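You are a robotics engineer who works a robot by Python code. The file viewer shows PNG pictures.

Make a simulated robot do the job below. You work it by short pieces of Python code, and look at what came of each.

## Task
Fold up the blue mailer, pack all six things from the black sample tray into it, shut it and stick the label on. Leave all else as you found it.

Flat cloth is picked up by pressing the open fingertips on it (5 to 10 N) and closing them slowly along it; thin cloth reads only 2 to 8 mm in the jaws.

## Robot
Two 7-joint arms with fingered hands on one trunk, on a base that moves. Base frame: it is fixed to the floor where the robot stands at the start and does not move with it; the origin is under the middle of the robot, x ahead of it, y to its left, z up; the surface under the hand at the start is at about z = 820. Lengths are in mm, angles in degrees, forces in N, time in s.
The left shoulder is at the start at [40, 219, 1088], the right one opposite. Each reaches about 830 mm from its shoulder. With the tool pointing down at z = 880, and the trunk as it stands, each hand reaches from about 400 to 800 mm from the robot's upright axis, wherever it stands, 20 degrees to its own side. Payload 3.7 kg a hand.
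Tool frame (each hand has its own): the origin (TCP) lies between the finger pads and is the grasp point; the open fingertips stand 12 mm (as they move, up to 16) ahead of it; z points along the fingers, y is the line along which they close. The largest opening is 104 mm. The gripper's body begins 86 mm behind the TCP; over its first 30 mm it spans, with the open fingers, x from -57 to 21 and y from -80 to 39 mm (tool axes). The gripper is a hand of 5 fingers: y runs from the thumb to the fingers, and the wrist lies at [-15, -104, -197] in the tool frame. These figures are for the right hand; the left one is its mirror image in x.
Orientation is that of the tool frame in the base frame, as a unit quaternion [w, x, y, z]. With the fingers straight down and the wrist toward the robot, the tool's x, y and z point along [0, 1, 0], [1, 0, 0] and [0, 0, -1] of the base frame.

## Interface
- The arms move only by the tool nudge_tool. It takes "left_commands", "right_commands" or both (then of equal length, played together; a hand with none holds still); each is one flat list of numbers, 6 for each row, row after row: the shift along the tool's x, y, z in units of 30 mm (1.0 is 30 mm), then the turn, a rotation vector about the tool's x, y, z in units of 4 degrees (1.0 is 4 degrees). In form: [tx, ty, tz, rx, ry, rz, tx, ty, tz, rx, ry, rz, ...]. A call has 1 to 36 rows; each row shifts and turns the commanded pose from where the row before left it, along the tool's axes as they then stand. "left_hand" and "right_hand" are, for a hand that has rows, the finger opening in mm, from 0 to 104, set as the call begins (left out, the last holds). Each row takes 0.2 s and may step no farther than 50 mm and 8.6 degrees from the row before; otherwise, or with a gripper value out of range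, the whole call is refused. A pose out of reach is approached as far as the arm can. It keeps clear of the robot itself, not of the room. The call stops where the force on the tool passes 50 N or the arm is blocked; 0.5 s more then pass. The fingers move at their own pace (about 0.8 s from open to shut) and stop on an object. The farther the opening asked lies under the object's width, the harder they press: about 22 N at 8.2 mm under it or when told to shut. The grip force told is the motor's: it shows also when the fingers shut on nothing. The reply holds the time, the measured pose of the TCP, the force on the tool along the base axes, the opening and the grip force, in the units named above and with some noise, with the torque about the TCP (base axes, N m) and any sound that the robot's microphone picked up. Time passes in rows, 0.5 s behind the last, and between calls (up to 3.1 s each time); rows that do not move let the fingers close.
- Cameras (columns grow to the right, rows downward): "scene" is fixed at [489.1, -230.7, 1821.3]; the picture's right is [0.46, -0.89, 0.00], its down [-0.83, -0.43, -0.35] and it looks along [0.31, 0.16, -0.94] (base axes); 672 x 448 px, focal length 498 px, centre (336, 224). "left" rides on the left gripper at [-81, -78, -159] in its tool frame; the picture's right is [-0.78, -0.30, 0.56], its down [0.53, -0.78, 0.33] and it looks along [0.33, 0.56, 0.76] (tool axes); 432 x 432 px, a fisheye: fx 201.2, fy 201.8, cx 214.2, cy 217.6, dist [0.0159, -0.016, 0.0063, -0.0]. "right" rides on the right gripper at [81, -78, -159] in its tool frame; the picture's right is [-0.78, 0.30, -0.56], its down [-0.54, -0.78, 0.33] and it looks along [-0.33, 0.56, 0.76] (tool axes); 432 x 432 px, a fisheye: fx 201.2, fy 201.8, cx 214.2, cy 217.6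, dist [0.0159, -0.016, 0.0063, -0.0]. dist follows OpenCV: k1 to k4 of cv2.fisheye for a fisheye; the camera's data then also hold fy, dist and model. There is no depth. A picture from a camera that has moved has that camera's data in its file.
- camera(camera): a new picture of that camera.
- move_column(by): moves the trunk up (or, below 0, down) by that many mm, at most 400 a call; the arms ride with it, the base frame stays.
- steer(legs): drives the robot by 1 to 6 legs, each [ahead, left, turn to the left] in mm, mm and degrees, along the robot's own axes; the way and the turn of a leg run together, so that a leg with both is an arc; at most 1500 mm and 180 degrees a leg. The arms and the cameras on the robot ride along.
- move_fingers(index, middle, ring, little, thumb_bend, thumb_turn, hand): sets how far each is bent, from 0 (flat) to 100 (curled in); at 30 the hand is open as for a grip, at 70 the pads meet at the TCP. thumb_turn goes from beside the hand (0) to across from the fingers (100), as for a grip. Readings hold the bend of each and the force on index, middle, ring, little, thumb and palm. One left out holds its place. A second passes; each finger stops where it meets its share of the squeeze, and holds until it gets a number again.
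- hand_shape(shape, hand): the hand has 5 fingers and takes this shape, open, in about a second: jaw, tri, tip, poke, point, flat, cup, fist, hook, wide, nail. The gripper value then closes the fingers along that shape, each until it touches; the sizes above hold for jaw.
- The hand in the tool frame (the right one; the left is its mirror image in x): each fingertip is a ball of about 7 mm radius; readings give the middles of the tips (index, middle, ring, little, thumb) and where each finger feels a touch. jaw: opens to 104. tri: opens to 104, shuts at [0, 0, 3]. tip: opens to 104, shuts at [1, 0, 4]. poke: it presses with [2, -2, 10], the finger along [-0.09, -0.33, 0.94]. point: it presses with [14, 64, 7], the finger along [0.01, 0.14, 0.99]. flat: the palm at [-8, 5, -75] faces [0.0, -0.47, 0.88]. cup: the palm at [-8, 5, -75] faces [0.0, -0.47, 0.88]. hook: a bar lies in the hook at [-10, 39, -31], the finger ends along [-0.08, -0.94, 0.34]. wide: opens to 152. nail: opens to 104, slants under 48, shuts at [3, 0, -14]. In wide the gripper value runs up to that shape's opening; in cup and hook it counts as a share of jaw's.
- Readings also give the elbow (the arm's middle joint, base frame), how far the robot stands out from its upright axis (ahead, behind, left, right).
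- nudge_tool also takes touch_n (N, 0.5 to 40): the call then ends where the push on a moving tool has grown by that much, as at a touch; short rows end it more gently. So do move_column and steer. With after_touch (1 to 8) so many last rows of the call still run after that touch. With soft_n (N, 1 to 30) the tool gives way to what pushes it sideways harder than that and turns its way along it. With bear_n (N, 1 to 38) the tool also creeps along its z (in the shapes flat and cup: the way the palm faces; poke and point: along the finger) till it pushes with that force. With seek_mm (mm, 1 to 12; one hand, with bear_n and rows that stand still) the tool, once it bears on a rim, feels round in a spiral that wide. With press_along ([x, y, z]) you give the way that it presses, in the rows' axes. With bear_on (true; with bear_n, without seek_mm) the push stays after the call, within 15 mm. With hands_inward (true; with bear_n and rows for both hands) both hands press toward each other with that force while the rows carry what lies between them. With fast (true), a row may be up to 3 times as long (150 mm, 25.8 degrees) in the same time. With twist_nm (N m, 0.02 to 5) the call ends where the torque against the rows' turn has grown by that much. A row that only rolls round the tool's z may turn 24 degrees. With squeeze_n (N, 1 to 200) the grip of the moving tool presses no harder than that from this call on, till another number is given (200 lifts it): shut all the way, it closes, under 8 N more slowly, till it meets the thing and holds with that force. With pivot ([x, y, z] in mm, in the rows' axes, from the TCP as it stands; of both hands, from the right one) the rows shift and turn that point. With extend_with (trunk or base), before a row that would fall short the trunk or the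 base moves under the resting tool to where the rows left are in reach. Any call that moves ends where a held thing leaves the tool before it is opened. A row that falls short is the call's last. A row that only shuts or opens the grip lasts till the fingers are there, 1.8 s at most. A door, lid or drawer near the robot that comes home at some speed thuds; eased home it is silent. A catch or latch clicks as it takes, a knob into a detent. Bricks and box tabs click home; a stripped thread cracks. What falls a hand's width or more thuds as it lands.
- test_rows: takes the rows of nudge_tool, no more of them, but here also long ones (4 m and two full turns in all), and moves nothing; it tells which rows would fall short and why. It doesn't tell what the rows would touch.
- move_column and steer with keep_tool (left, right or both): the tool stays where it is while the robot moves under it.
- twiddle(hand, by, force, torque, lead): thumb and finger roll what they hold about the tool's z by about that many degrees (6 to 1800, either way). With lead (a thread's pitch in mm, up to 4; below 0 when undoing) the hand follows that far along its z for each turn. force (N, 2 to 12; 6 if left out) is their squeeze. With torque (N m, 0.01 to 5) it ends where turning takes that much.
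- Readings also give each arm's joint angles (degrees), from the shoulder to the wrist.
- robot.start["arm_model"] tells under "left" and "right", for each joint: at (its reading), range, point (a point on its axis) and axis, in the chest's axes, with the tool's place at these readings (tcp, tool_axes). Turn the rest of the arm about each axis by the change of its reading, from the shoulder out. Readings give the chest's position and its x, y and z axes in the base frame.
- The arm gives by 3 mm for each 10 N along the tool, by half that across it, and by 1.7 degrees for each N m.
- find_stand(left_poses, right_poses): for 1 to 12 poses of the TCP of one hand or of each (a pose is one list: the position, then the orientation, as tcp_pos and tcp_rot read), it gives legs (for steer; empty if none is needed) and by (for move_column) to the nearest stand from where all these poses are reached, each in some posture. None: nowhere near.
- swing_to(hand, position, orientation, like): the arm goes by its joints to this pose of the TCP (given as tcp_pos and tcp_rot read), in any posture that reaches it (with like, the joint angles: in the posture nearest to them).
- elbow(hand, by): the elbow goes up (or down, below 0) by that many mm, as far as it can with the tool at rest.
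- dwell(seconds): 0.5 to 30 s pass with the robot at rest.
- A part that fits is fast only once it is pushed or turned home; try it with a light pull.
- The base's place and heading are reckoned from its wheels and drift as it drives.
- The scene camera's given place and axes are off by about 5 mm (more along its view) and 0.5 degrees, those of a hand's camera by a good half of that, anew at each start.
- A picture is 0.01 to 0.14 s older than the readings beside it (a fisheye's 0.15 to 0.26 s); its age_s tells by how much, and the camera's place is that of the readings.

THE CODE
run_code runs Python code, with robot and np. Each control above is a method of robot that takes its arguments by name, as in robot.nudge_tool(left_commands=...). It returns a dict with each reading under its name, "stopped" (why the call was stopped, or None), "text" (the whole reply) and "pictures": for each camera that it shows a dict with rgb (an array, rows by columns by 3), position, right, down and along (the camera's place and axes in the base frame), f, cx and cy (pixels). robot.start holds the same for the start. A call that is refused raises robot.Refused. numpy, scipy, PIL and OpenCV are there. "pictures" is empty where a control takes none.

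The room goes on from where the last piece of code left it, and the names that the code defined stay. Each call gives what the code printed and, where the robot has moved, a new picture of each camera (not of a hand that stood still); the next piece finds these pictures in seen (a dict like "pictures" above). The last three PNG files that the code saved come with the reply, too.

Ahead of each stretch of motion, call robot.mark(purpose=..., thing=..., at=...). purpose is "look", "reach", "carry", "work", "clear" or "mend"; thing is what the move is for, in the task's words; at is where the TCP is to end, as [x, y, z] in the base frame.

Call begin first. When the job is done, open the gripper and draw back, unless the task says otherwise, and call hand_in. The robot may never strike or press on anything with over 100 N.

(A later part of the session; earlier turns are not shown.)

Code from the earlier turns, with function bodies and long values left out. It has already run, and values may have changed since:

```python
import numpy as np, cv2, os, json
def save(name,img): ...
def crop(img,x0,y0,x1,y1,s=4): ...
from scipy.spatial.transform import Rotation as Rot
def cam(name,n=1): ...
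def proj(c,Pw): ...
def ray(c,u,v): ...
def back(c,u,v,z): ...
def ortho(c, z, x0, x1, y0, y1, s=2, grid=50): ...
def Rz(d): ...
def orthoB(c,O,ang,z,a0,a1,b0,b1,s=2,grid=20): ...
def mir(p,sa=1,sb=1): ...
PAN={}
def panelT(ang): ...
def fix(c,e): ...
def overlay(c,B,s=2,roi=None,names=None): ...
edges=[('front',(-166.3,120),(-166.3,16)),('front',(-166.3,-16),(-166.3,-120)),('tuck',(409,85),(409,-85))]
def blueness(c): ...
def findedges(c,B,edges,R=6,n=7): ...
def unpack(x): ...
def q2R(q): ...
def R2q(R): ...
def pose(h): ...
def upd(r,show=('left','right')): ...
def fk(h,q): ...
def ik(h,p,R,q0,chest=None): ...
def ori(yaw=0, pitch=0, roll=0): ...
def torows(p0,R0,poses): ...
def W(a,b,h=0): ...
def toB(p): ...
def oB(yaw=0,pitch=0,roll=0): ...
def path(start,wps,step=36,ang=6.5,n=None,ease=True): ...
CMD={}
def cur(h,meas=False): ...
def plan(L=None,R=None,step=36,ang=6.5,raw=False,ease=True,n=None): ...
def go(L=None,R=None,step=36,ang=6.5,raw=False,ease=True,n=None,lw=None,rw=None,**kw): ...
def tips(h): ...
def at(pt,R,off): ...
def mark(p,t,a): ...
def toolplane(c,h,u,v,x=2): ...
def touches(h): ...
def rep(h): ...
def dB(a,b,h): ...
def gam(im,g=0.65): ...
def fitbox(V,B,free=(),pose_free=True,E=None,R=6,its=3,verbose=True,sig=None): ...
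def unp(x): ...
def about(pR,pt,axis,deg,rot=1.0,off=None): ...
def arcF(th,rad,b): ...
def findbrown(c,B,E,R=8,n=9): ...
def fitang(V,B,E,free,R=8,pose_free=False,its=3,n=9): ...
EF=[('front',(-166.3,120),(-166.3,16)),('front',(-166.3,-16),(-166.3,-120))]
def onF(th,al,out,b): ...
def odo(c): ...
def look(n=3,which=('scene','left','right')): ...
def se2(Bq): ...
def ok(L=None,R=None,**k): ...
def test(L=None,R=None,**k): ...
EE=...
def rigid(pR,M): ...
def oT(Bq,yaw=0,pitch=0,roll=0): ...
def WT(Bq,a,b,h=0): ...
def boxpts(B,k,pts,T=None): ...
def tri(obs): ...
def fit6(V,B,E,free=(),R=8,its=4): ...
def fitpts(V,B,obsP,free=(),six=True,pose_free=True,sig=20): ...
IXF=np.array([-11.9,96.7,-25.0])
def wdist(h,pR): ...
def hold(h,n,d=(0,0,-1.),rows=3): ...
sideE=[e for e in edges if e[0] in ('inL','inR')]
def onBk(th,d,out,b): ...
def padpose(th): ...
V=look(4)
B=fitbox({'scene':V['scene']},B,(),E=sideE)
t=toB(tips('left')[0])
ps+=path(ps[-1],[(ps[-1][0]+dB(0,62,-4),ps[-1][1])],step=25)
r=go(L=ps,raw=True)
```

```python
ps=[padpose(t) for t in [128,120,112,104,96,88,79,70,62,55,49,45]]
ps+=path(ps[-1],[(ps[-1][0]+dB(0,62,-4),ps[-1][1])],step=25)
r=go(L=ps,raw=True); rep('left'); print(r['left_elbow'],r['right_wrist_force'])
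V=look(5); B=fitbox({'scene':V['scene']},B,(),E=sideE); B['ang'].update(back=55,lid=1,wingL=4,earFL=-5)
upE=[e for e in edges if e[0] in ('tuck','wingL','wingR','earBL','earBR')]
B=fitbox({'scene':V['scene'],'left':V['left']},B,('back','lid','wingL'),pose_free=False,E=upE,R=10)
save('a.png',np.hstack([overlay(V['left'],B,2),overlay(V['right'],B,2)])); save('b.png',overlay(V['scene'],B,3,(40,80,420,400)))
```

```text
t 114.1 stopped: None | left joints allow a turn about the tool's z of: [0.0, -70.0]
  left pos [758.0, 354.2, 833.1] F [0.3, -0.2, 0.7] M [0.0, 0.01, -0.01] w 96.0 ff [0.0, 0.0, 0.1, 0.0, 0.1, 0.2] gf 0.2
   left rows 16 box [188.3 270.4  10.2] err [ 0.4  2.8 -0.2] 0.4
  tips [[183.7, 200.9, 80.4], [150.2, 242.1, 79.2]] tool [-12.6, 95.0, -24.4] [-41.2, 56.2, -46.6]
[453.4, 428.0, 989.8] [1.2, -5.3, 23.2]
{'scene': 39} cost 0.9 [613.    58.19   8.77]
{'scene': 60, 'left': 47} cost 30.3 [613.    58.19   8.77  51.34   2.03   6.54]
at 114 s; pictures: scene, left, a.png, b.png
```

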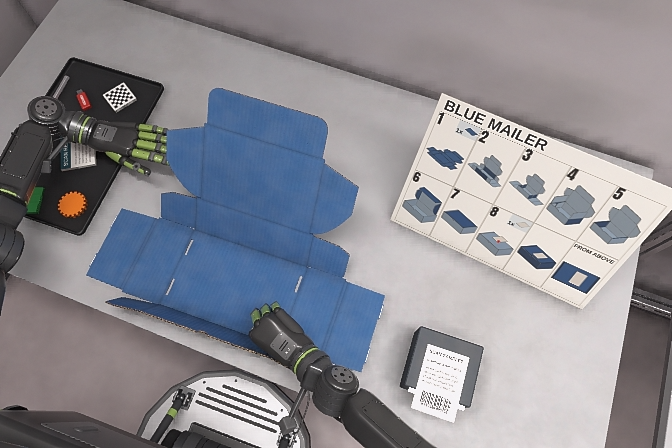

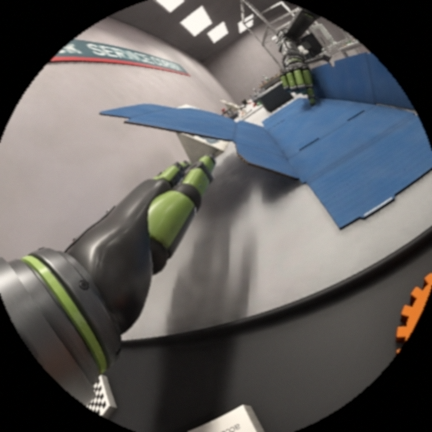

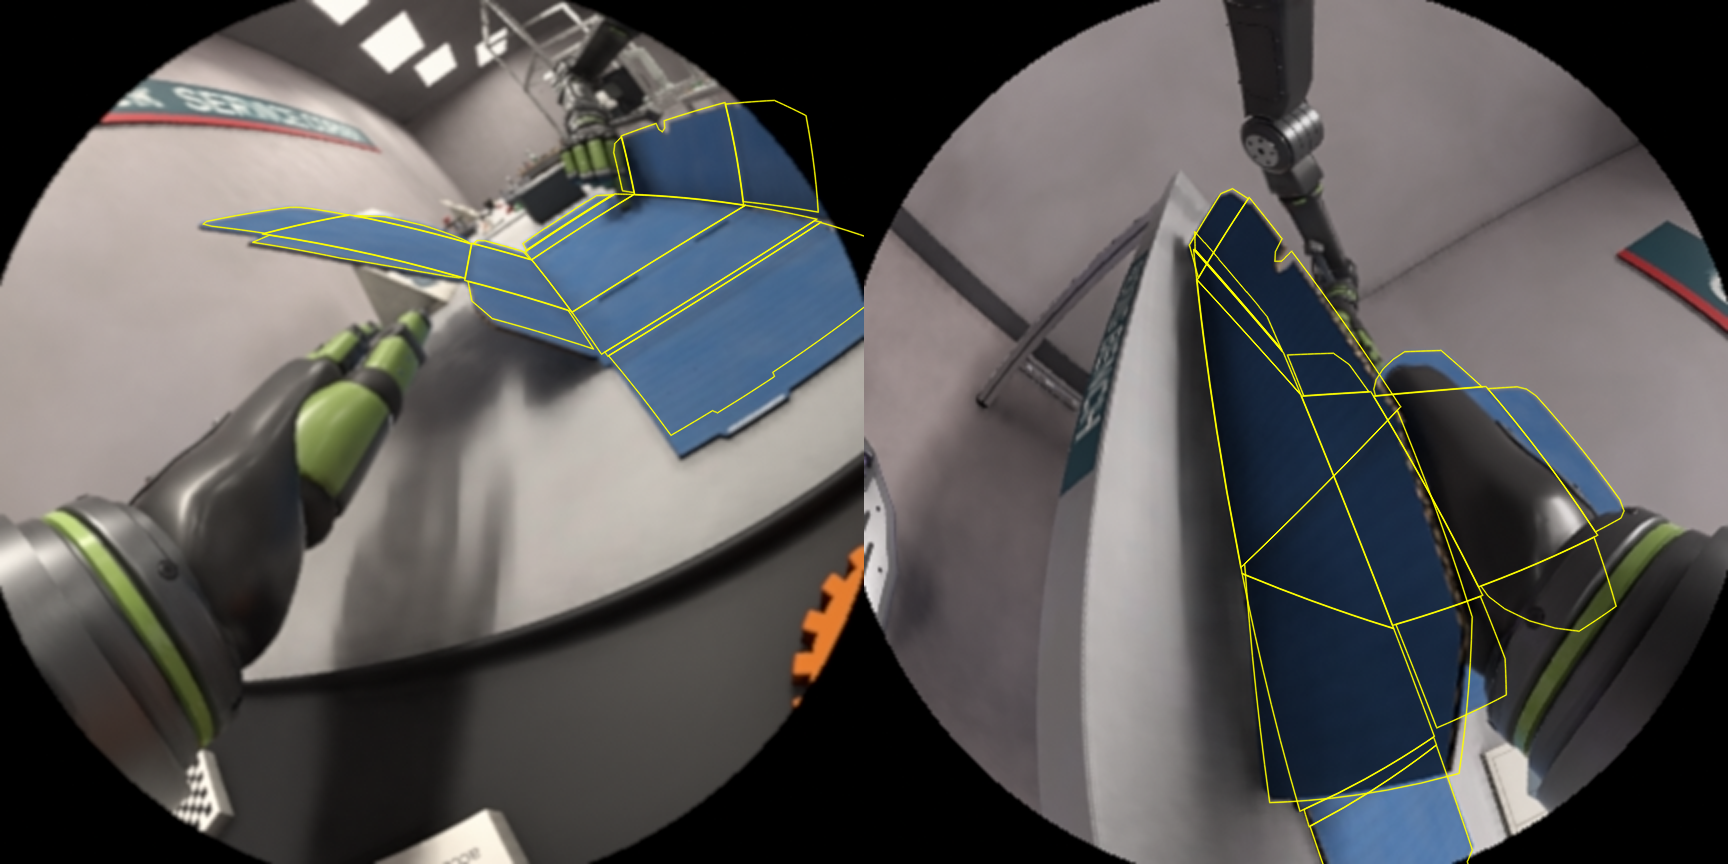

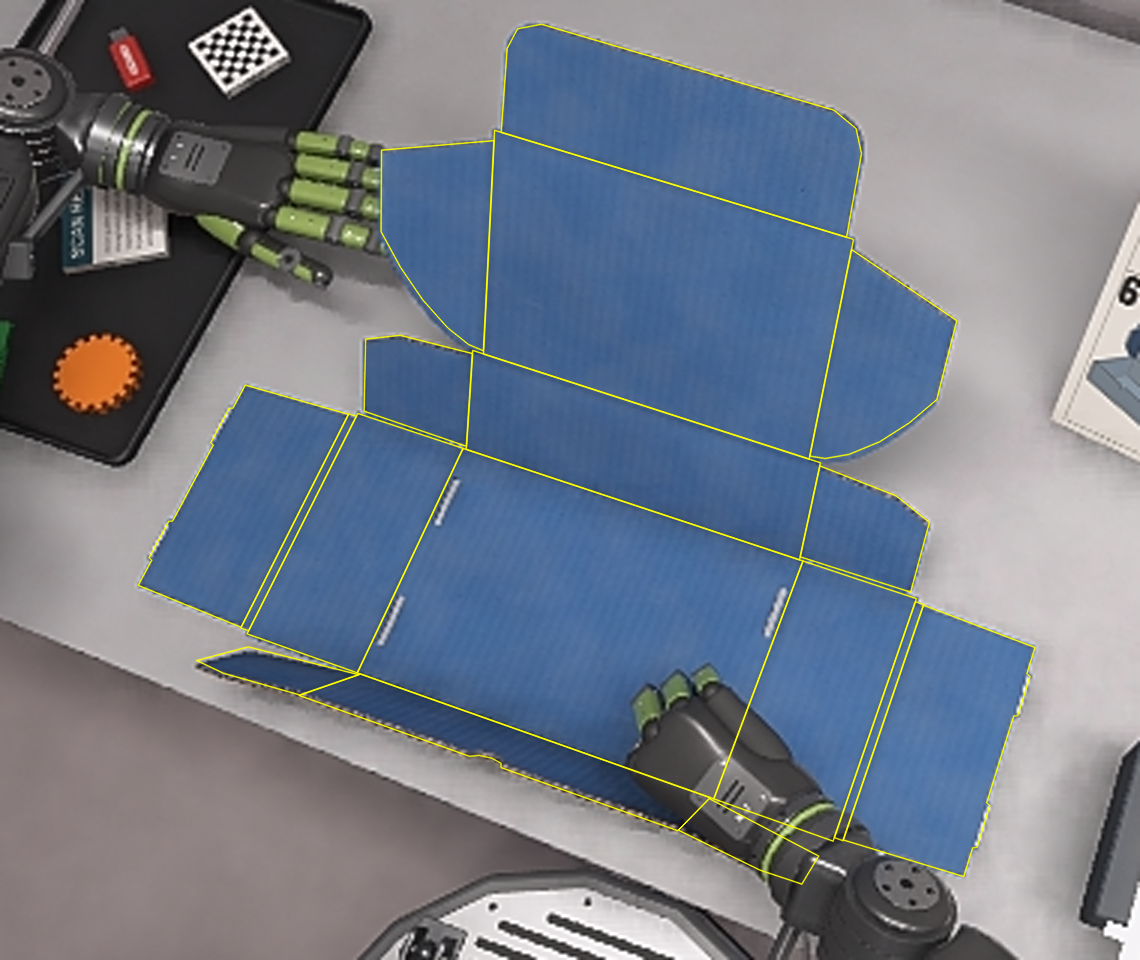

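```python
def fn2yz(f,n): return 0.88*f-0.47*n, 0.47*f+0.88*n
def chain(pts,rs,k=3):
    out=[]
    for i in range(len(pts)-1):
        for t in np.linspace(0,1,k,endpoint=False): out.append(np.r_[np.array(pts[i])*(1-t)+np.array(pts[i+1])*t,rs[i]*(1-t)+rs[i+1]*t])
    out.append(np.r_[pts[-1],rs[-1]]); return out
FT=np.array([[-12.3,96,-24.6],[10.1,104.9,-20.4],[32.7,98,-24],[55.9,74.8,-36.1],[-41.2,56.2,-46.6]])
FLAT=[];FLN=[]
for i,(xm,xp,fm,fp) in enumerate([(-8,-10,-14,20),(10,10,-12,27),(28,30,-14,21),(44,49,-20,8)]):
    s=chain([(xm,*fn2yz(fm,-82)),(xp,*fn2yz(fp,-81)),FT[i]],[10,10,7.5],4); FLAT+=s; FLN+=['imrl'[i]]*len(s)
s=chain([(-12,-32,-92),(-28,8,-72),FT[4]],[16,12,8],4); FLAT+=s; FLN+=['t']*len(s)
for x in (-6,18,42):
    for f in (-35,-60,-85): FLAT.append(np.r_[x,*fn2yz(f,-86),17]); FLN.append('p')
BODY=[np.r_[15,-52,-135,38],np.r_[15,-104,-197,50],np.r_[-81,-78,-159,30]]
FLAT=np.array(FLAT+BODY); FLN+=['fl','wr','cam']
def pdist(Bq,k,Pw,T):
    R=Rz(Bq['yaw']); q=((Pw-np.array([Bq['x'],Bq['y'],Bq['z']-1.5]))@R)/Bq['s']; Ti=np.linalg.inv(T[k]); q=q@Ti[:3,:3].T+Ti[:3,3]
    poly=np.float32(PAN[k][3]); d2=np.array([-cv2.pointPolygonTest(poly,(float(a),float(b)),True) for a,b,_ in q])
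    return (np.hypot(np.maximum(d2,0),q[:,2]))*Bq['s']-1.5,q
def clear(Bq,pR,model,names,h='left',lim=6,skip=('floor',)):
    M=model.copy()
    if h=='right': M[:,0]*=-1
    Pw=M[:,:3]@pR[1].T+pR[0]; T=panelT(Bq['ang']); out=[]
    for k in PAN:
        if k in skip: continue
        d=pdist(Bq,k,Pw,T)[0]-M[:,3]; i=np.argmin(d)
        if d[i]<lim: out.append(f'{k}:{names[i]}{d[i]:.0f}')
    lo=Pw[:,2]-M[:,3]-Bq['z']; i=np.argmin(lo)
    return ' '.join(out)+f' low:{names[i]}{lo[i]:.0f}'
def withang(**k): Bq=dict(B); Bq['ang']={**B['ang'],**k}; return Bq
def earframe(wall,sb,th,phi):
    t,f=np.radians([th,phi]); sa=1 if wall=='B' else -1
    u=np.array([sa*np.cos(t),0,np.sin(t)]); n=np.array([-sa*np.sin(t),0,np.cos(t)]); bb=np.array([0,sb,0.])
    return np.array([sa*83.8,sb*124.2,-1.5]),u,np.cos(f)*bb+np.sin(f)*n,np.sin(f)*bb-np.cos(f)*n
def earpose(wall,sb,th,phi,R,lead,s,rr,model,h='left',gap=0):
    o,u,e,m=earframe(wall,sb,th,phi); p,_=at(W(*(o+rr*u+s*e+9*m)),R,lead); M=model.copy()
    if h=='right': M[:,0]*=-1
    Q=np.array([toB(x) for x in M[:,:3]@R.T+p])-o; ins=(Q@e>3)&(Q@e<80)&(Q@u>0)&(Q@u<78)&(Q@m>-18)
    d=(Q@m-M[:,3]-1.5)[ins].min()
    return (p+dB(*m)*(gap-d),R)
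def backL(phi,gap=0):
    th=np.interp(phi,[0,15,70,100,145],[51.5,56,54,50,47])
    R=oB(np.interp(phi,[0,60,100,145],[-92,-88,-72,-52]),np.interp(phi,[0,60,145],[18,16,12]))
    w=np.interp(phi,[45,80],[0,1])
    return earpose('B',1,th,phi,R,FT[0]*(1-w)+FT[1]*w,np.interp(phi,[0,90],[60,58]),np.interp(phi,[0,60],[42,40]),FLAT,gap=gap),th
for phi in [0,15,30,45,60,75,90,105,120,132,143]:
    q,th=backL(phi); print(phi,np.round(toB(q[0]+q[1]@FT[0])),np.round(toB(q[0]+q[1]@FT[1])),clear(withang(back=th,earBL=phi),q,FLAT,FLN),wdist('left',q))
```

```text
0 [120. 184.  24.] [142. 174.  22.] earBL:i-1 low:m15 (567, [155.0, 427.0, 126.0])
15 [101. 184.  37.] [124. 174.  35.] earBL:i0 low:m28 (543, [133.0, 426.0, 141.0])
30 [ 89. 180.  45.] [111. 170.  43.] earBL:i-0 low:m36 (524, [116.0, 422.0, 151.0])
45 [ 78. 172.  52.] [101. 163.  50.] earBL:i-0 low:m43 (505, [101.0, 413.0, 160.0])
60 [ 60. 166.  58.] [ 83. 157.  57.] earBL:i-0 low:m49 (481, [79.0, 406.0, 169.0])
75 [ 44. 154.  64.] [ 68. 147.  63.] earBL:m-0 low:m55 (437, [38.0, 394.0, 178.0])
90 [ 39. 137.  68.] [ 64. 133.  66.] earBL:m-0 low:m58 (402, [9.0, 374.0, 184.0])
105 [ 41. 119.  69.] [ 65. 118.  67.] earBL:m-0 low:m59 (371, [-15.0, 350.0, 188.0])
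120 [ 45. 101.  67.] [ 69. 103.  65.] earBL:m-0 low:m57 (342, [-37.0, 323.0, 189.0])
132 [50. 88. 63.] [74. 92. 61.] earBL:m-0 low:m54 (323, [-51.0, 300.0, 188.0])
143 [57. 77. 59.] [80. 83. 56.] earBL:m-0 low:m49 (309, [-62.0, 279.0, 185.0])
at 114 s; pictures: none, as the robot has not moved
```

```python
q0,_=backL(0,gap=9); CMD.pop('left',None)
pre=path(cur('left'),[(q0[0]+dB(14,28,4),q0[1]),q0],step=26,ease=False)
ps=pre+[backL(f)[0] for f in [2,12,22,32,42,52,62,72,82,92,102,112,122,130]]
end=[backL(f)[0] for f in [134,138,142,145]]
assert ok(L=ps+end,raw=True)
mark('work','back left ear of the blue mailer',end[-1][0])
r=go(L=ps,raw=True); rep('left')
r=go(L=end,raw=True,touch_n=3); rep('left'); print(r['left_elbow'])
V=look(4); B=fitbox({'scene':V['scene']},B,(),E=sideE); B['ang'].update(back=48,earBL=145)
B=fitbox({'scene':V['scene']},B,('back',),pose_free=False,E=[e for e in upE if e[0]!='earBL'],R=8)
save('a.png',np.hstack([overlay(V['left'],B,2),overlay(V['right'],B,2)])); save('b.png',overlay(V['scene'],B,4,(40,110,330,350)))
```

```text
22 rows: every row is in reach
t 118.1 stopped: None | left joints allow a turn about the tool's z of: [190.0, -150.0]
  left pos [599.6, 229.1, 841.4] F [0.2, 1.4, 0.5] M [-0.07, -0.02, 0.04] w 96.0 ff [0.0, 0.6, 0.1, 0.0, 0.0, 0.0] gf 0.1
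   left rows 18 box [ 12.8 171.   18.5] err [-0.7 -1.3 -0.4] 0.4
  tips [[48.1, 89.2, 63.9], [0.7, 111.3, 76.1]] tool [-12.4, 96.0, -25.0] [-41.2, 56.2, -46.6]
   left_touch: [-, [14.1, 115.5, -19.2], -, -, -]
    finger 1 box [81.3 85.8 62.7]
t 119.3 stopped: None | left joints allow a turn about the tool's z of: [200.0, -130.0]
  left pos [603.0, 210.4, 836.2] F [0.7, 0.2, 0.4] M [-0.02, -0.03, 0.04] w 96.0 ff [0.1, 0.6, 0.1, 0.0, 0.0, 0.0] gf 0.1
   left rows 4 box [ 13.3 152.   13.3] err [ 0.7 -1.1 -0.4] 0.3
  tips [[57.8, 74.3, 57.8], [8.4, 90.9, 70.5]] tool [-12.4, 96.0, -25.0] [-41.2, 56.2, -46.6]
   left_touch: [-, [13.2, 111.7, -17.3], -, -, -]
    finger 1 box [88.4 76.6 53.6]
[298.6, 527.4, 1013.2]
{'scene': 28} cost 0.4 [613.    58.35   8.76]
{'scene': 56} cost 4.4 [613.    58.35   8.76  43.67]
at 119 s; pictures: scene, left, a.png, b.png
```

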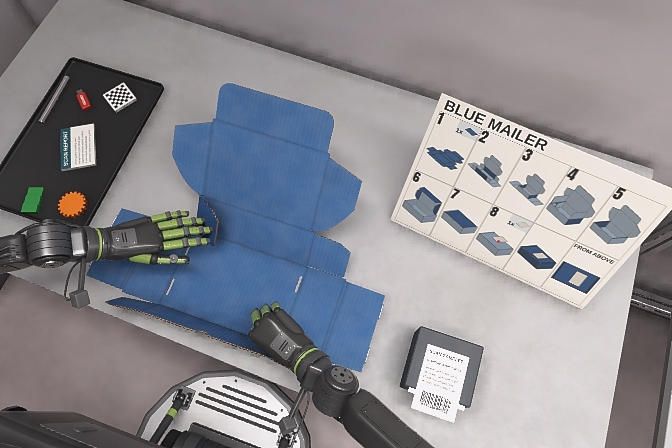

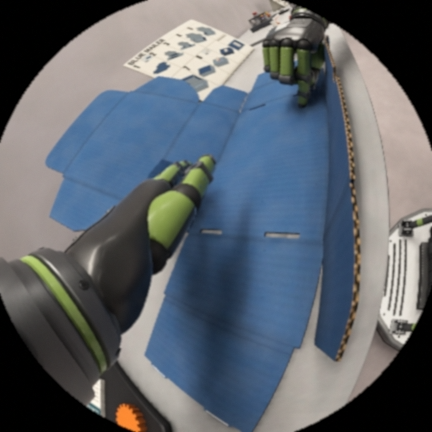

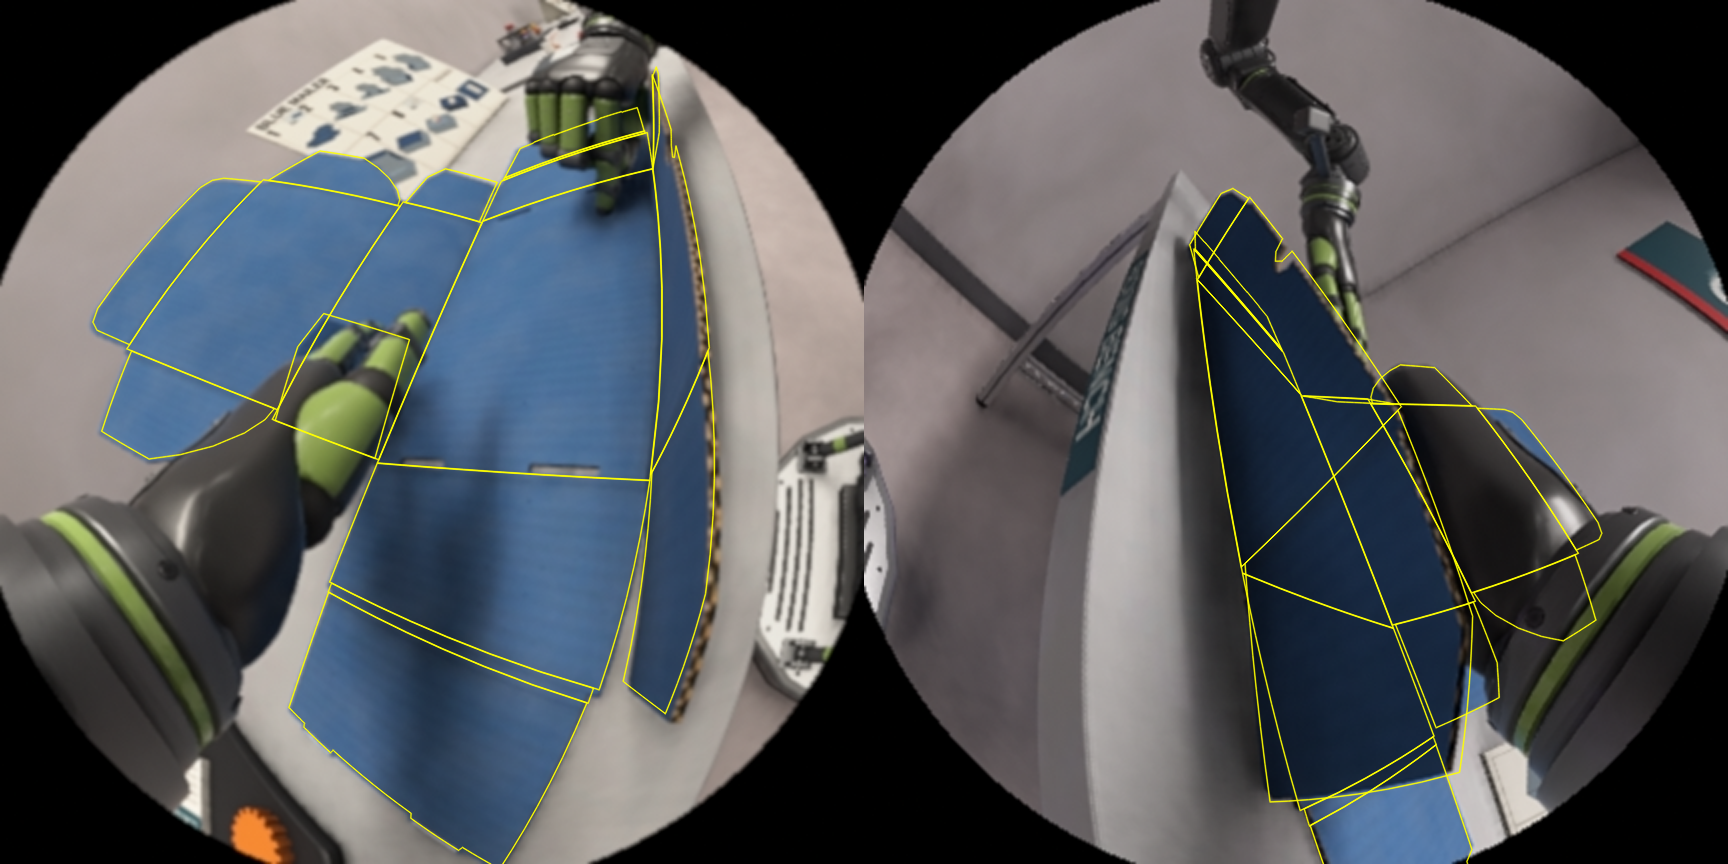

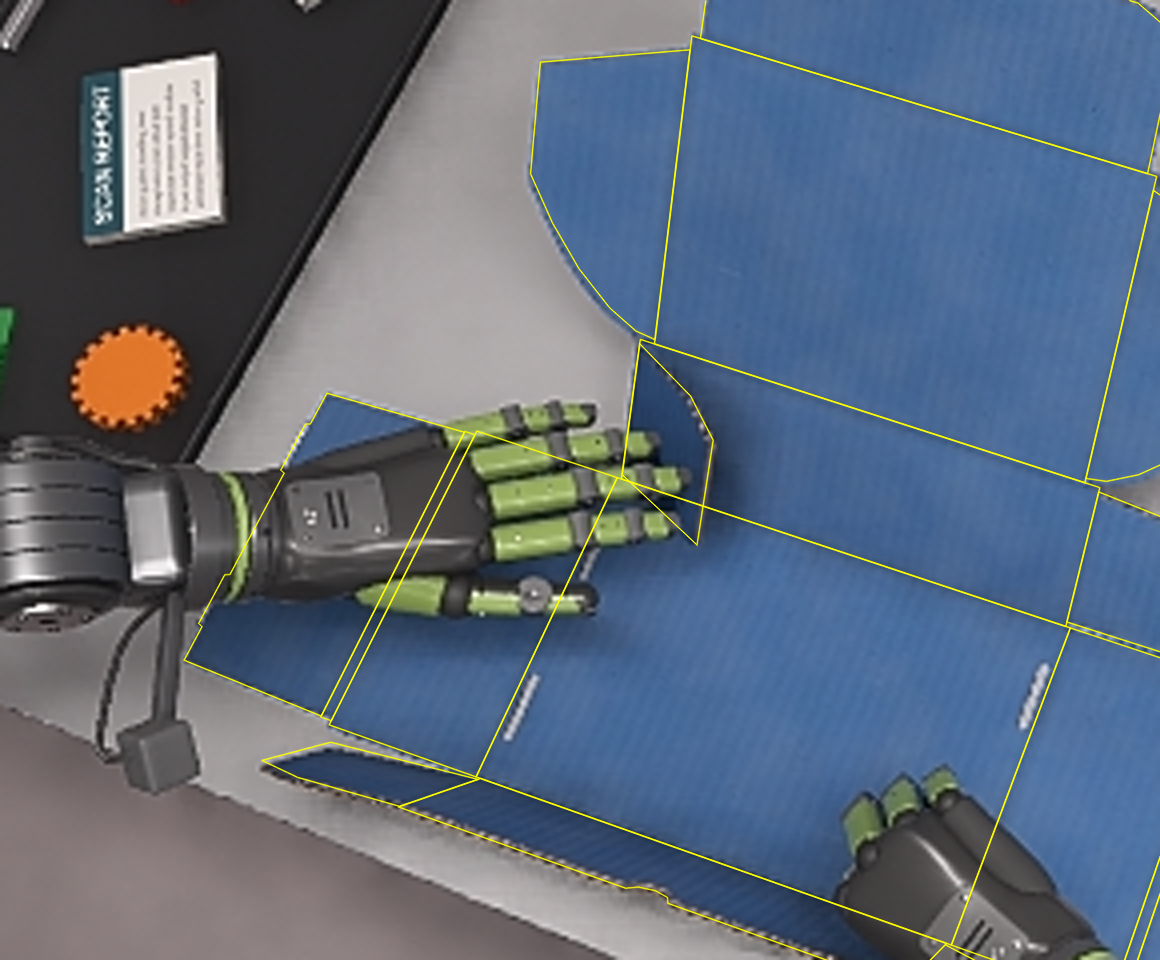

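```python
def backL2(phi):
    R=oB(np.interp(phi,[145,168],[-52,-42]),12); return earpose('B',1,44,phi,R,FT[1],58,40,FLAT,gap=2)
end=[backL2(f) for f in [149,153,157,161,165]]
for f,q in zip([149,153,157,161,165],end): print(clear(withang(back=44,earBL=f),q,FLAT,FLN))
def frontL(phi,gap=2):
    th=np.interp(phi,[0,15,70,100,160],[68,73,70,67,62])
    R=oB(np.interp(phi,[0,45,90,130,160],[-58,-72,-92,-108,-120]),np.interp(phi,[0,160],[14,10]))
    w=np.interp(phi,[20,60],[0,1]); w2=np.interp(phi,[110,150],[0,1]); lead=(FT[2]*(1-w)+FT[1]*w)*(1-w2)+FT[0]*w2
    return earpose('F',1,th,phi,R,lead,np.interp(phi,[0,90,150],[60,56,54]),42,FLAT,gap=gap),th
for phi in [0,15,30,45,60,75,90,105,120,132,143,152,160]:
    q,th=frontL(phi); print(phi,np.round(toB(q[0]+q[1]@FT[1])),clear(withang(back=51,earBL=72,front=th,earFL=phi),q,FLAT,FLN),wdist('left',q))
assert ok(L=end,raw=True)
r=go(L=end,raw=True,touch_n=3); rep('left')
```

```text
earBL:m2 low:m47
earBL:m2 low:m45
earBL:m2 low:m42
earBL:m2 low:m40
earBL:m2 low:m37
0 [-125.  166.   31.] earFL:r2 low:m24 (216, [-251.0, 377.0, 152.0])
15 [-108.  167.   38.] earFL:r2 low:m31 (238, [-216.0, 387.0, 161.0])
30 [-93. 170.  43.] earFL:r2 low:m35 (264, [-182.0, 397.0, 167.0])
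45 [-74. 169.  48.] earFL:r2 low:m40 (291, [-145.0, 402.0, 173.0])
60 [-56. 162.  53.] earFL:m2 low:m45 (323, [-99.0, 401.0, 180.0])
75 [-50. 149.  56.] earFL:m2 low:m49 (345, [-65.0, 390.0, 185.0])
90 [-48. 135.  58.] earFL:m2 low:m51 (363, [-34.0, 375.0, 189.0])
105 [-49. 120.  59.] earFL:m2 low:m52 (377, [-10.0, 357.0, 191.0])
120 [-48. 104.  58.] earFL:m2 low:m51 (393, [15.0, 334.0, 192.0])
132 [-48.  88.  56.] earFL:m2 low:m49 (405, [33.0, 311.0, 191.0])
143 [-52.  73.  53.] earFL:i2 low:m45 (415, [46.0, 289.0, 188.0])
152 [-56.  63.  49.] earFL:i2 low:m42 (421, [55.0, 272.0, 186.0])
160 [-63.  58.  47.] earFL:i2 low:m39 (424, [59.0, 260.0, 184.0])
5 rows: every row is in reach
t 120.8 stopped: None | left joints allow a turn about the tool's z of: [210.0, -70.0]
  left pos [608.4, 187.6, 824.5] F [-0.7, -0.3, 0.6] M [-0.06, -0.02, -0.02] w 96.0 ff [0.0, 0.6, 0.0, 0.1, 0.1, 0.0] gf 0.0
   left rows 5 box [ 15.1 128.4   1.6] err [-0.7 -2.8 -1.4] 0.2
  tips [[70.9, 58.6, 46.3], [19.5, 67.5, 59.0]] tool [-12.4, 96.0, -25.0] [-41.2, 56.2, -46.6]
   left_touch: [-, [11.9, 108.8, -14.3], -, -, -]
    finger 1 box [98.3 66.1 38.6]
at 121 s; pictures: scene, left
```

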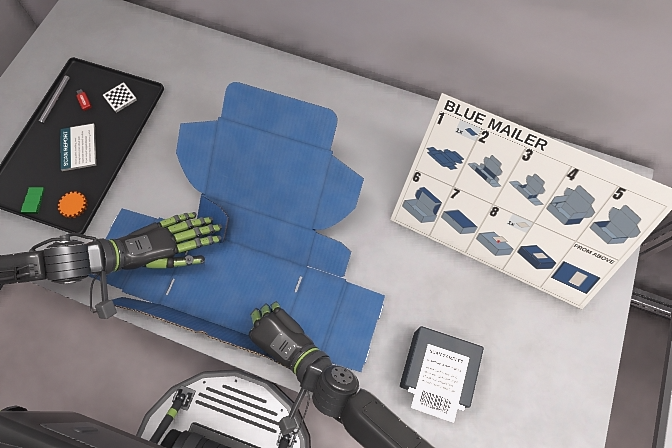

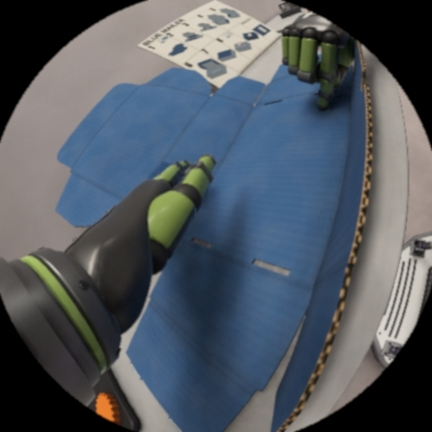

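```python
def frontL(phi,gap=2):
    th=np.interp(phi,[0,15,70,100,160],[68,72,70,67,63])
    R=oB(np.interp(phi,[0,45,90,130,165],[-70,-78,-92,-108,-122]),np.interp(phi,[0,160],[14,10]))
    w=np.interp(phi,[25,60],[0,1]); w2=np.interp(phi,[110,150],[0,1]); lead=(FT[2]*(1-w)+FT[1]*w)*(1-w2)+FT[0]*w2
    return earpose('F',1,th,phi,R,lead,np.interp(phi,[0,90,150],[63,56,54]),42,FLAT,gap=gap),th
CMD.pop('left',None)
back_=[backL2(152),backL(135,3)[0],backL(115,4)[0],backL(95,5)[0],backL(72,8)[0]]
q0=frontL(-5,gap=10)[0]
mid=[at(W(40,205,60),oB(-86,15),FT[1]),at(W(-70,232,42),oB(-80,14),FT[1]),at(W(-140,222,30),oB(-73,14),FT[1]),q0]
ps1=path(cur('left'),back_+mid,step=30,ang=7)
ps2=[frontL(f)[0] for f in [0,10,20,30,40,50,60,70,80,90,100,110,120,130,139,147]]
end=[frontL(f)[0] for f in [152,157,161,165]]
for q in ps1[8:]: print(clear(withang(back=50,earBL=72,earFL=-5),q,FLAT,FLN),wdist('left',q)[0],end=' | ')
for f,q in zip([152,157,161,165],end): print(clear(withang(back=50,earBL=72,front=63,earFL=f),q,FLAT,FLN))
if ok(L=ps1+ps2,raw=True) :
    mark('reach','front left ear of the blue mailer',q0[0])
    r=go(L=ps1,raw=True); print(r['left_elbow'])
    V=look(4); B['ang'].update(back=50,earBL=72)
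    B=fitbox({'scene':V['scene']},B,('back',),pose_free=False,E=[e for e in upE if e[0]!='earBL'],R=8)
    B=fitang(V,B,EE['earBL'],['earBL'],R=8)
    save('a.png',np.hstack([overlay(V['left'],B,2),overlay(V['right'],B,2)])); save('b.png',overlay(V['scene'],B,4,(40,110,330,350)))
```

```text
low:m52 443 |  low:m48 422 |  low:m43 400 |  low:m38 379 |  low:m33 360 |  low:m29 334 |  low:m24 310 |  low:m22 292 |  low:m20 265 | earFL:l5 low:m19 253 | earFL:i2 low:m42
earFL:i2 low:m40
earFL:i2 low:m39
earFL:i2 low:m37
34 rows: every row is in reach
t 124.9 stopped: None | left joints allow a turn about the tool's z of: [150.0, -10.0]
  left pos [390.9, 286.2, 804.4] F [0.0, 0.2, -0.4] M [0.01, -0.03, 0.01] w 96.0 ff [0.1, 0.0, 0.1, 0.0, 0.0, 0.0] gf 0.0
   left rows 18 box [-184.8  259.   -18.5] err [-1.5  0.8  0.2] 0.2
[136.0, 520.9, 1164.7]
{'scene': 56} cost 3.4 [613.    58.35   8.76  38.01]
{'scene': 9, 'left': 11, 'right': 0} cost 13.1 {'earBL': 78.5}
at 125 s; pictures: scene, left, a.png, b.png
```

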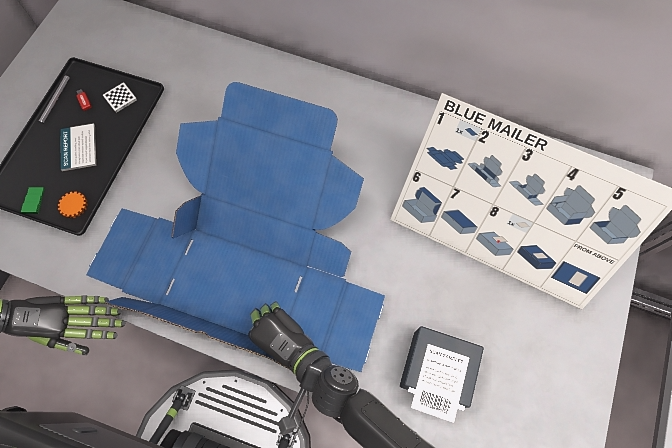

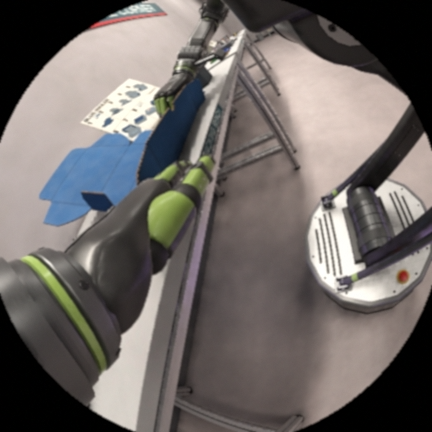

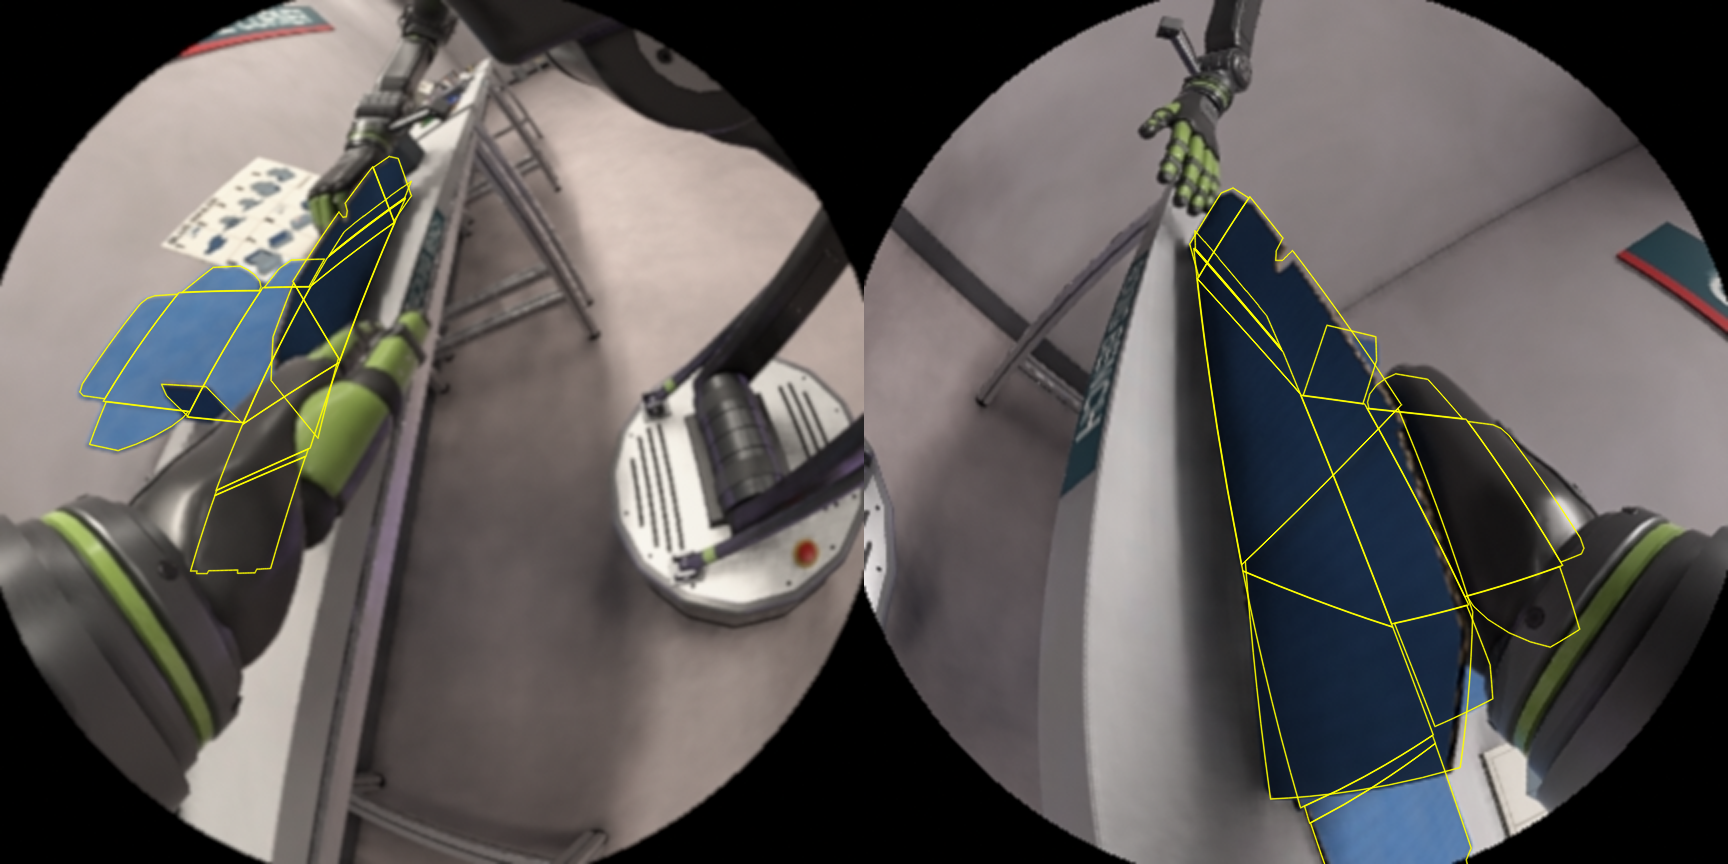

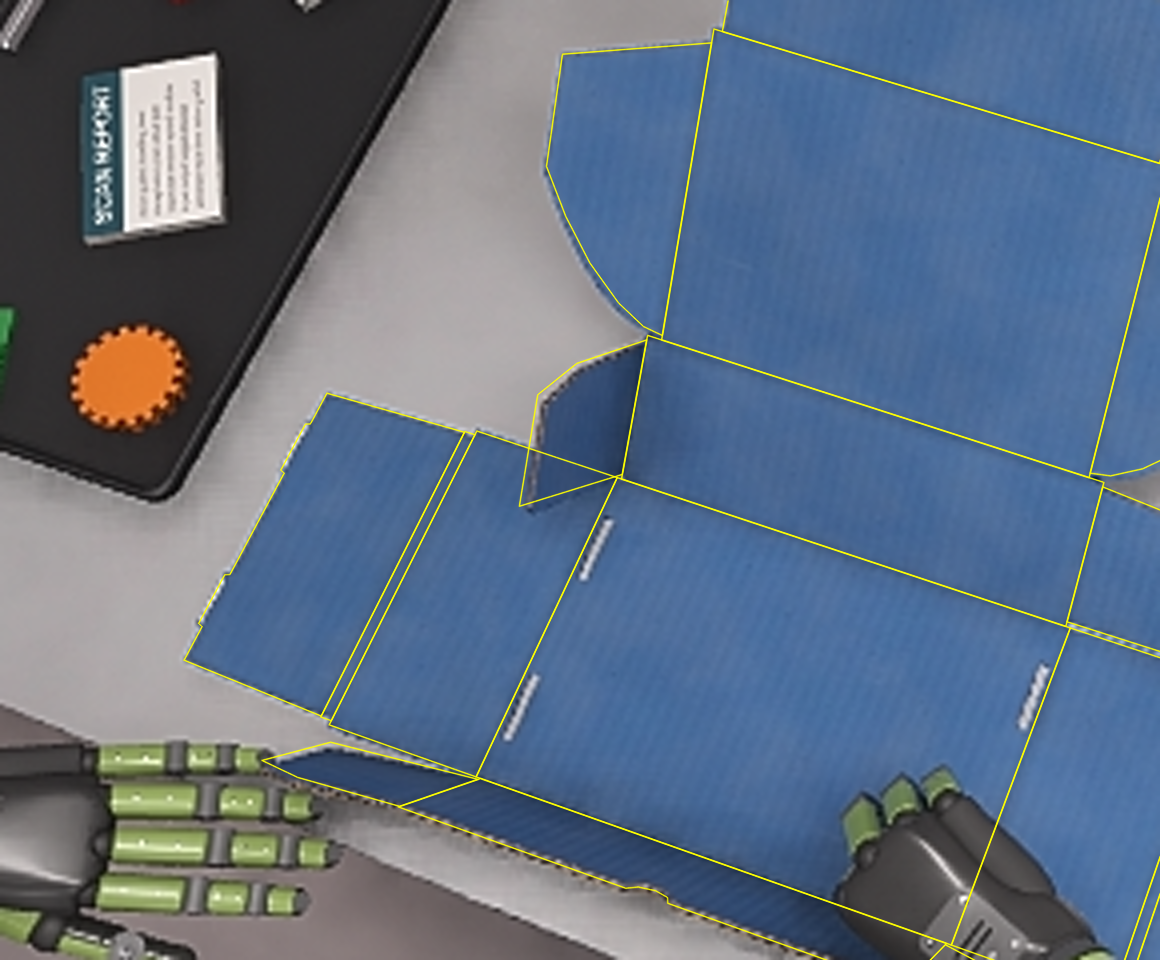

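```python
assert ok(L=ps2+end,raw=True)
mark('work','front left ear of the blue mailer',end[-1][0])
r=go(L=ps2,raw=True); rep('left')
r=go(L=end,raw=True,touch_n=3); rep('left'); print(r['left_elbow'])
V=look(4); B=fitbox({'scene':V['scene']},B,(),E=sideE); B['ang'].update(front=63,earFL=163); B=fitang(V,B,EF,['front'])
save('a.png',np.hstack([overlay(V['left'],B,2),overlay(V['right'],B,2)])); save('b.png',overlay(V['scene'],B,4,(40,110,330,350)))
```

```text
20 rows: every row is in reach
t 128.5 stopped: None | left joints allow a turn about the tool's z of: [130.0, -200.0]
  left pos [568.5, 217.2, 835.6] F [1.2, 1.2, 0.0] M [-0.04, 0.03, 0.05] w 96.0 ff [0.9, 0.0, 0.0, 0.1, 0.1, 0.1] gf 0.0
   left rows 16 box [-19.8 163.8  12.7] err [-0.2  0.9  0.6] 0.4
  tips [[-68.6, 87.3, 54.6], [-76.5, 138.4, 68.9]] tool [-12.4, 96.0, -25.0] [-41.2, 56.2, -46.6]
   left_touch: [[-15.9, 104.2, -22.6], -, -, -, -]
    finger 0 box [-75.3  81.   53.8]
t 129.8 stopped: None | left joints allow a turn about the tool's z of: [120.0, -210.0]
  left pos [568.4, 200.1, 828.7] F [0.3, 0.6, 0.4] M [0.05, 0.04, 0.07] w 96.0 ff [0.6, 0.0, 0.1, 0.1, 0.0, 0.0] gf 0.1
   left rows 4 box [-22.5 146.9   5.8] err [-0.1  2.  -0.4] 0.4
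  tips [[-80.3, 76.5, 47.0], [-82.2, 128.1, 61.6]] tool [-12.4, 96.0, -25.0] [-41.2, 56.2, -46.6]
   left_touch: [[-16.0, 104.9, -23.7], -, -, -, -]
    finger 0 box [-88.1  70.7  47.3]
[393.1, 476.0, 968.7]
{'scene': 30} cost 0.5 [613.04  58.33   8.71]
{'scene': 17, 'left': 0, 'right': 5} cost 2.6 {'front': 66.7}
at 130 s; pictures: scene, left, a.png, b.png
```

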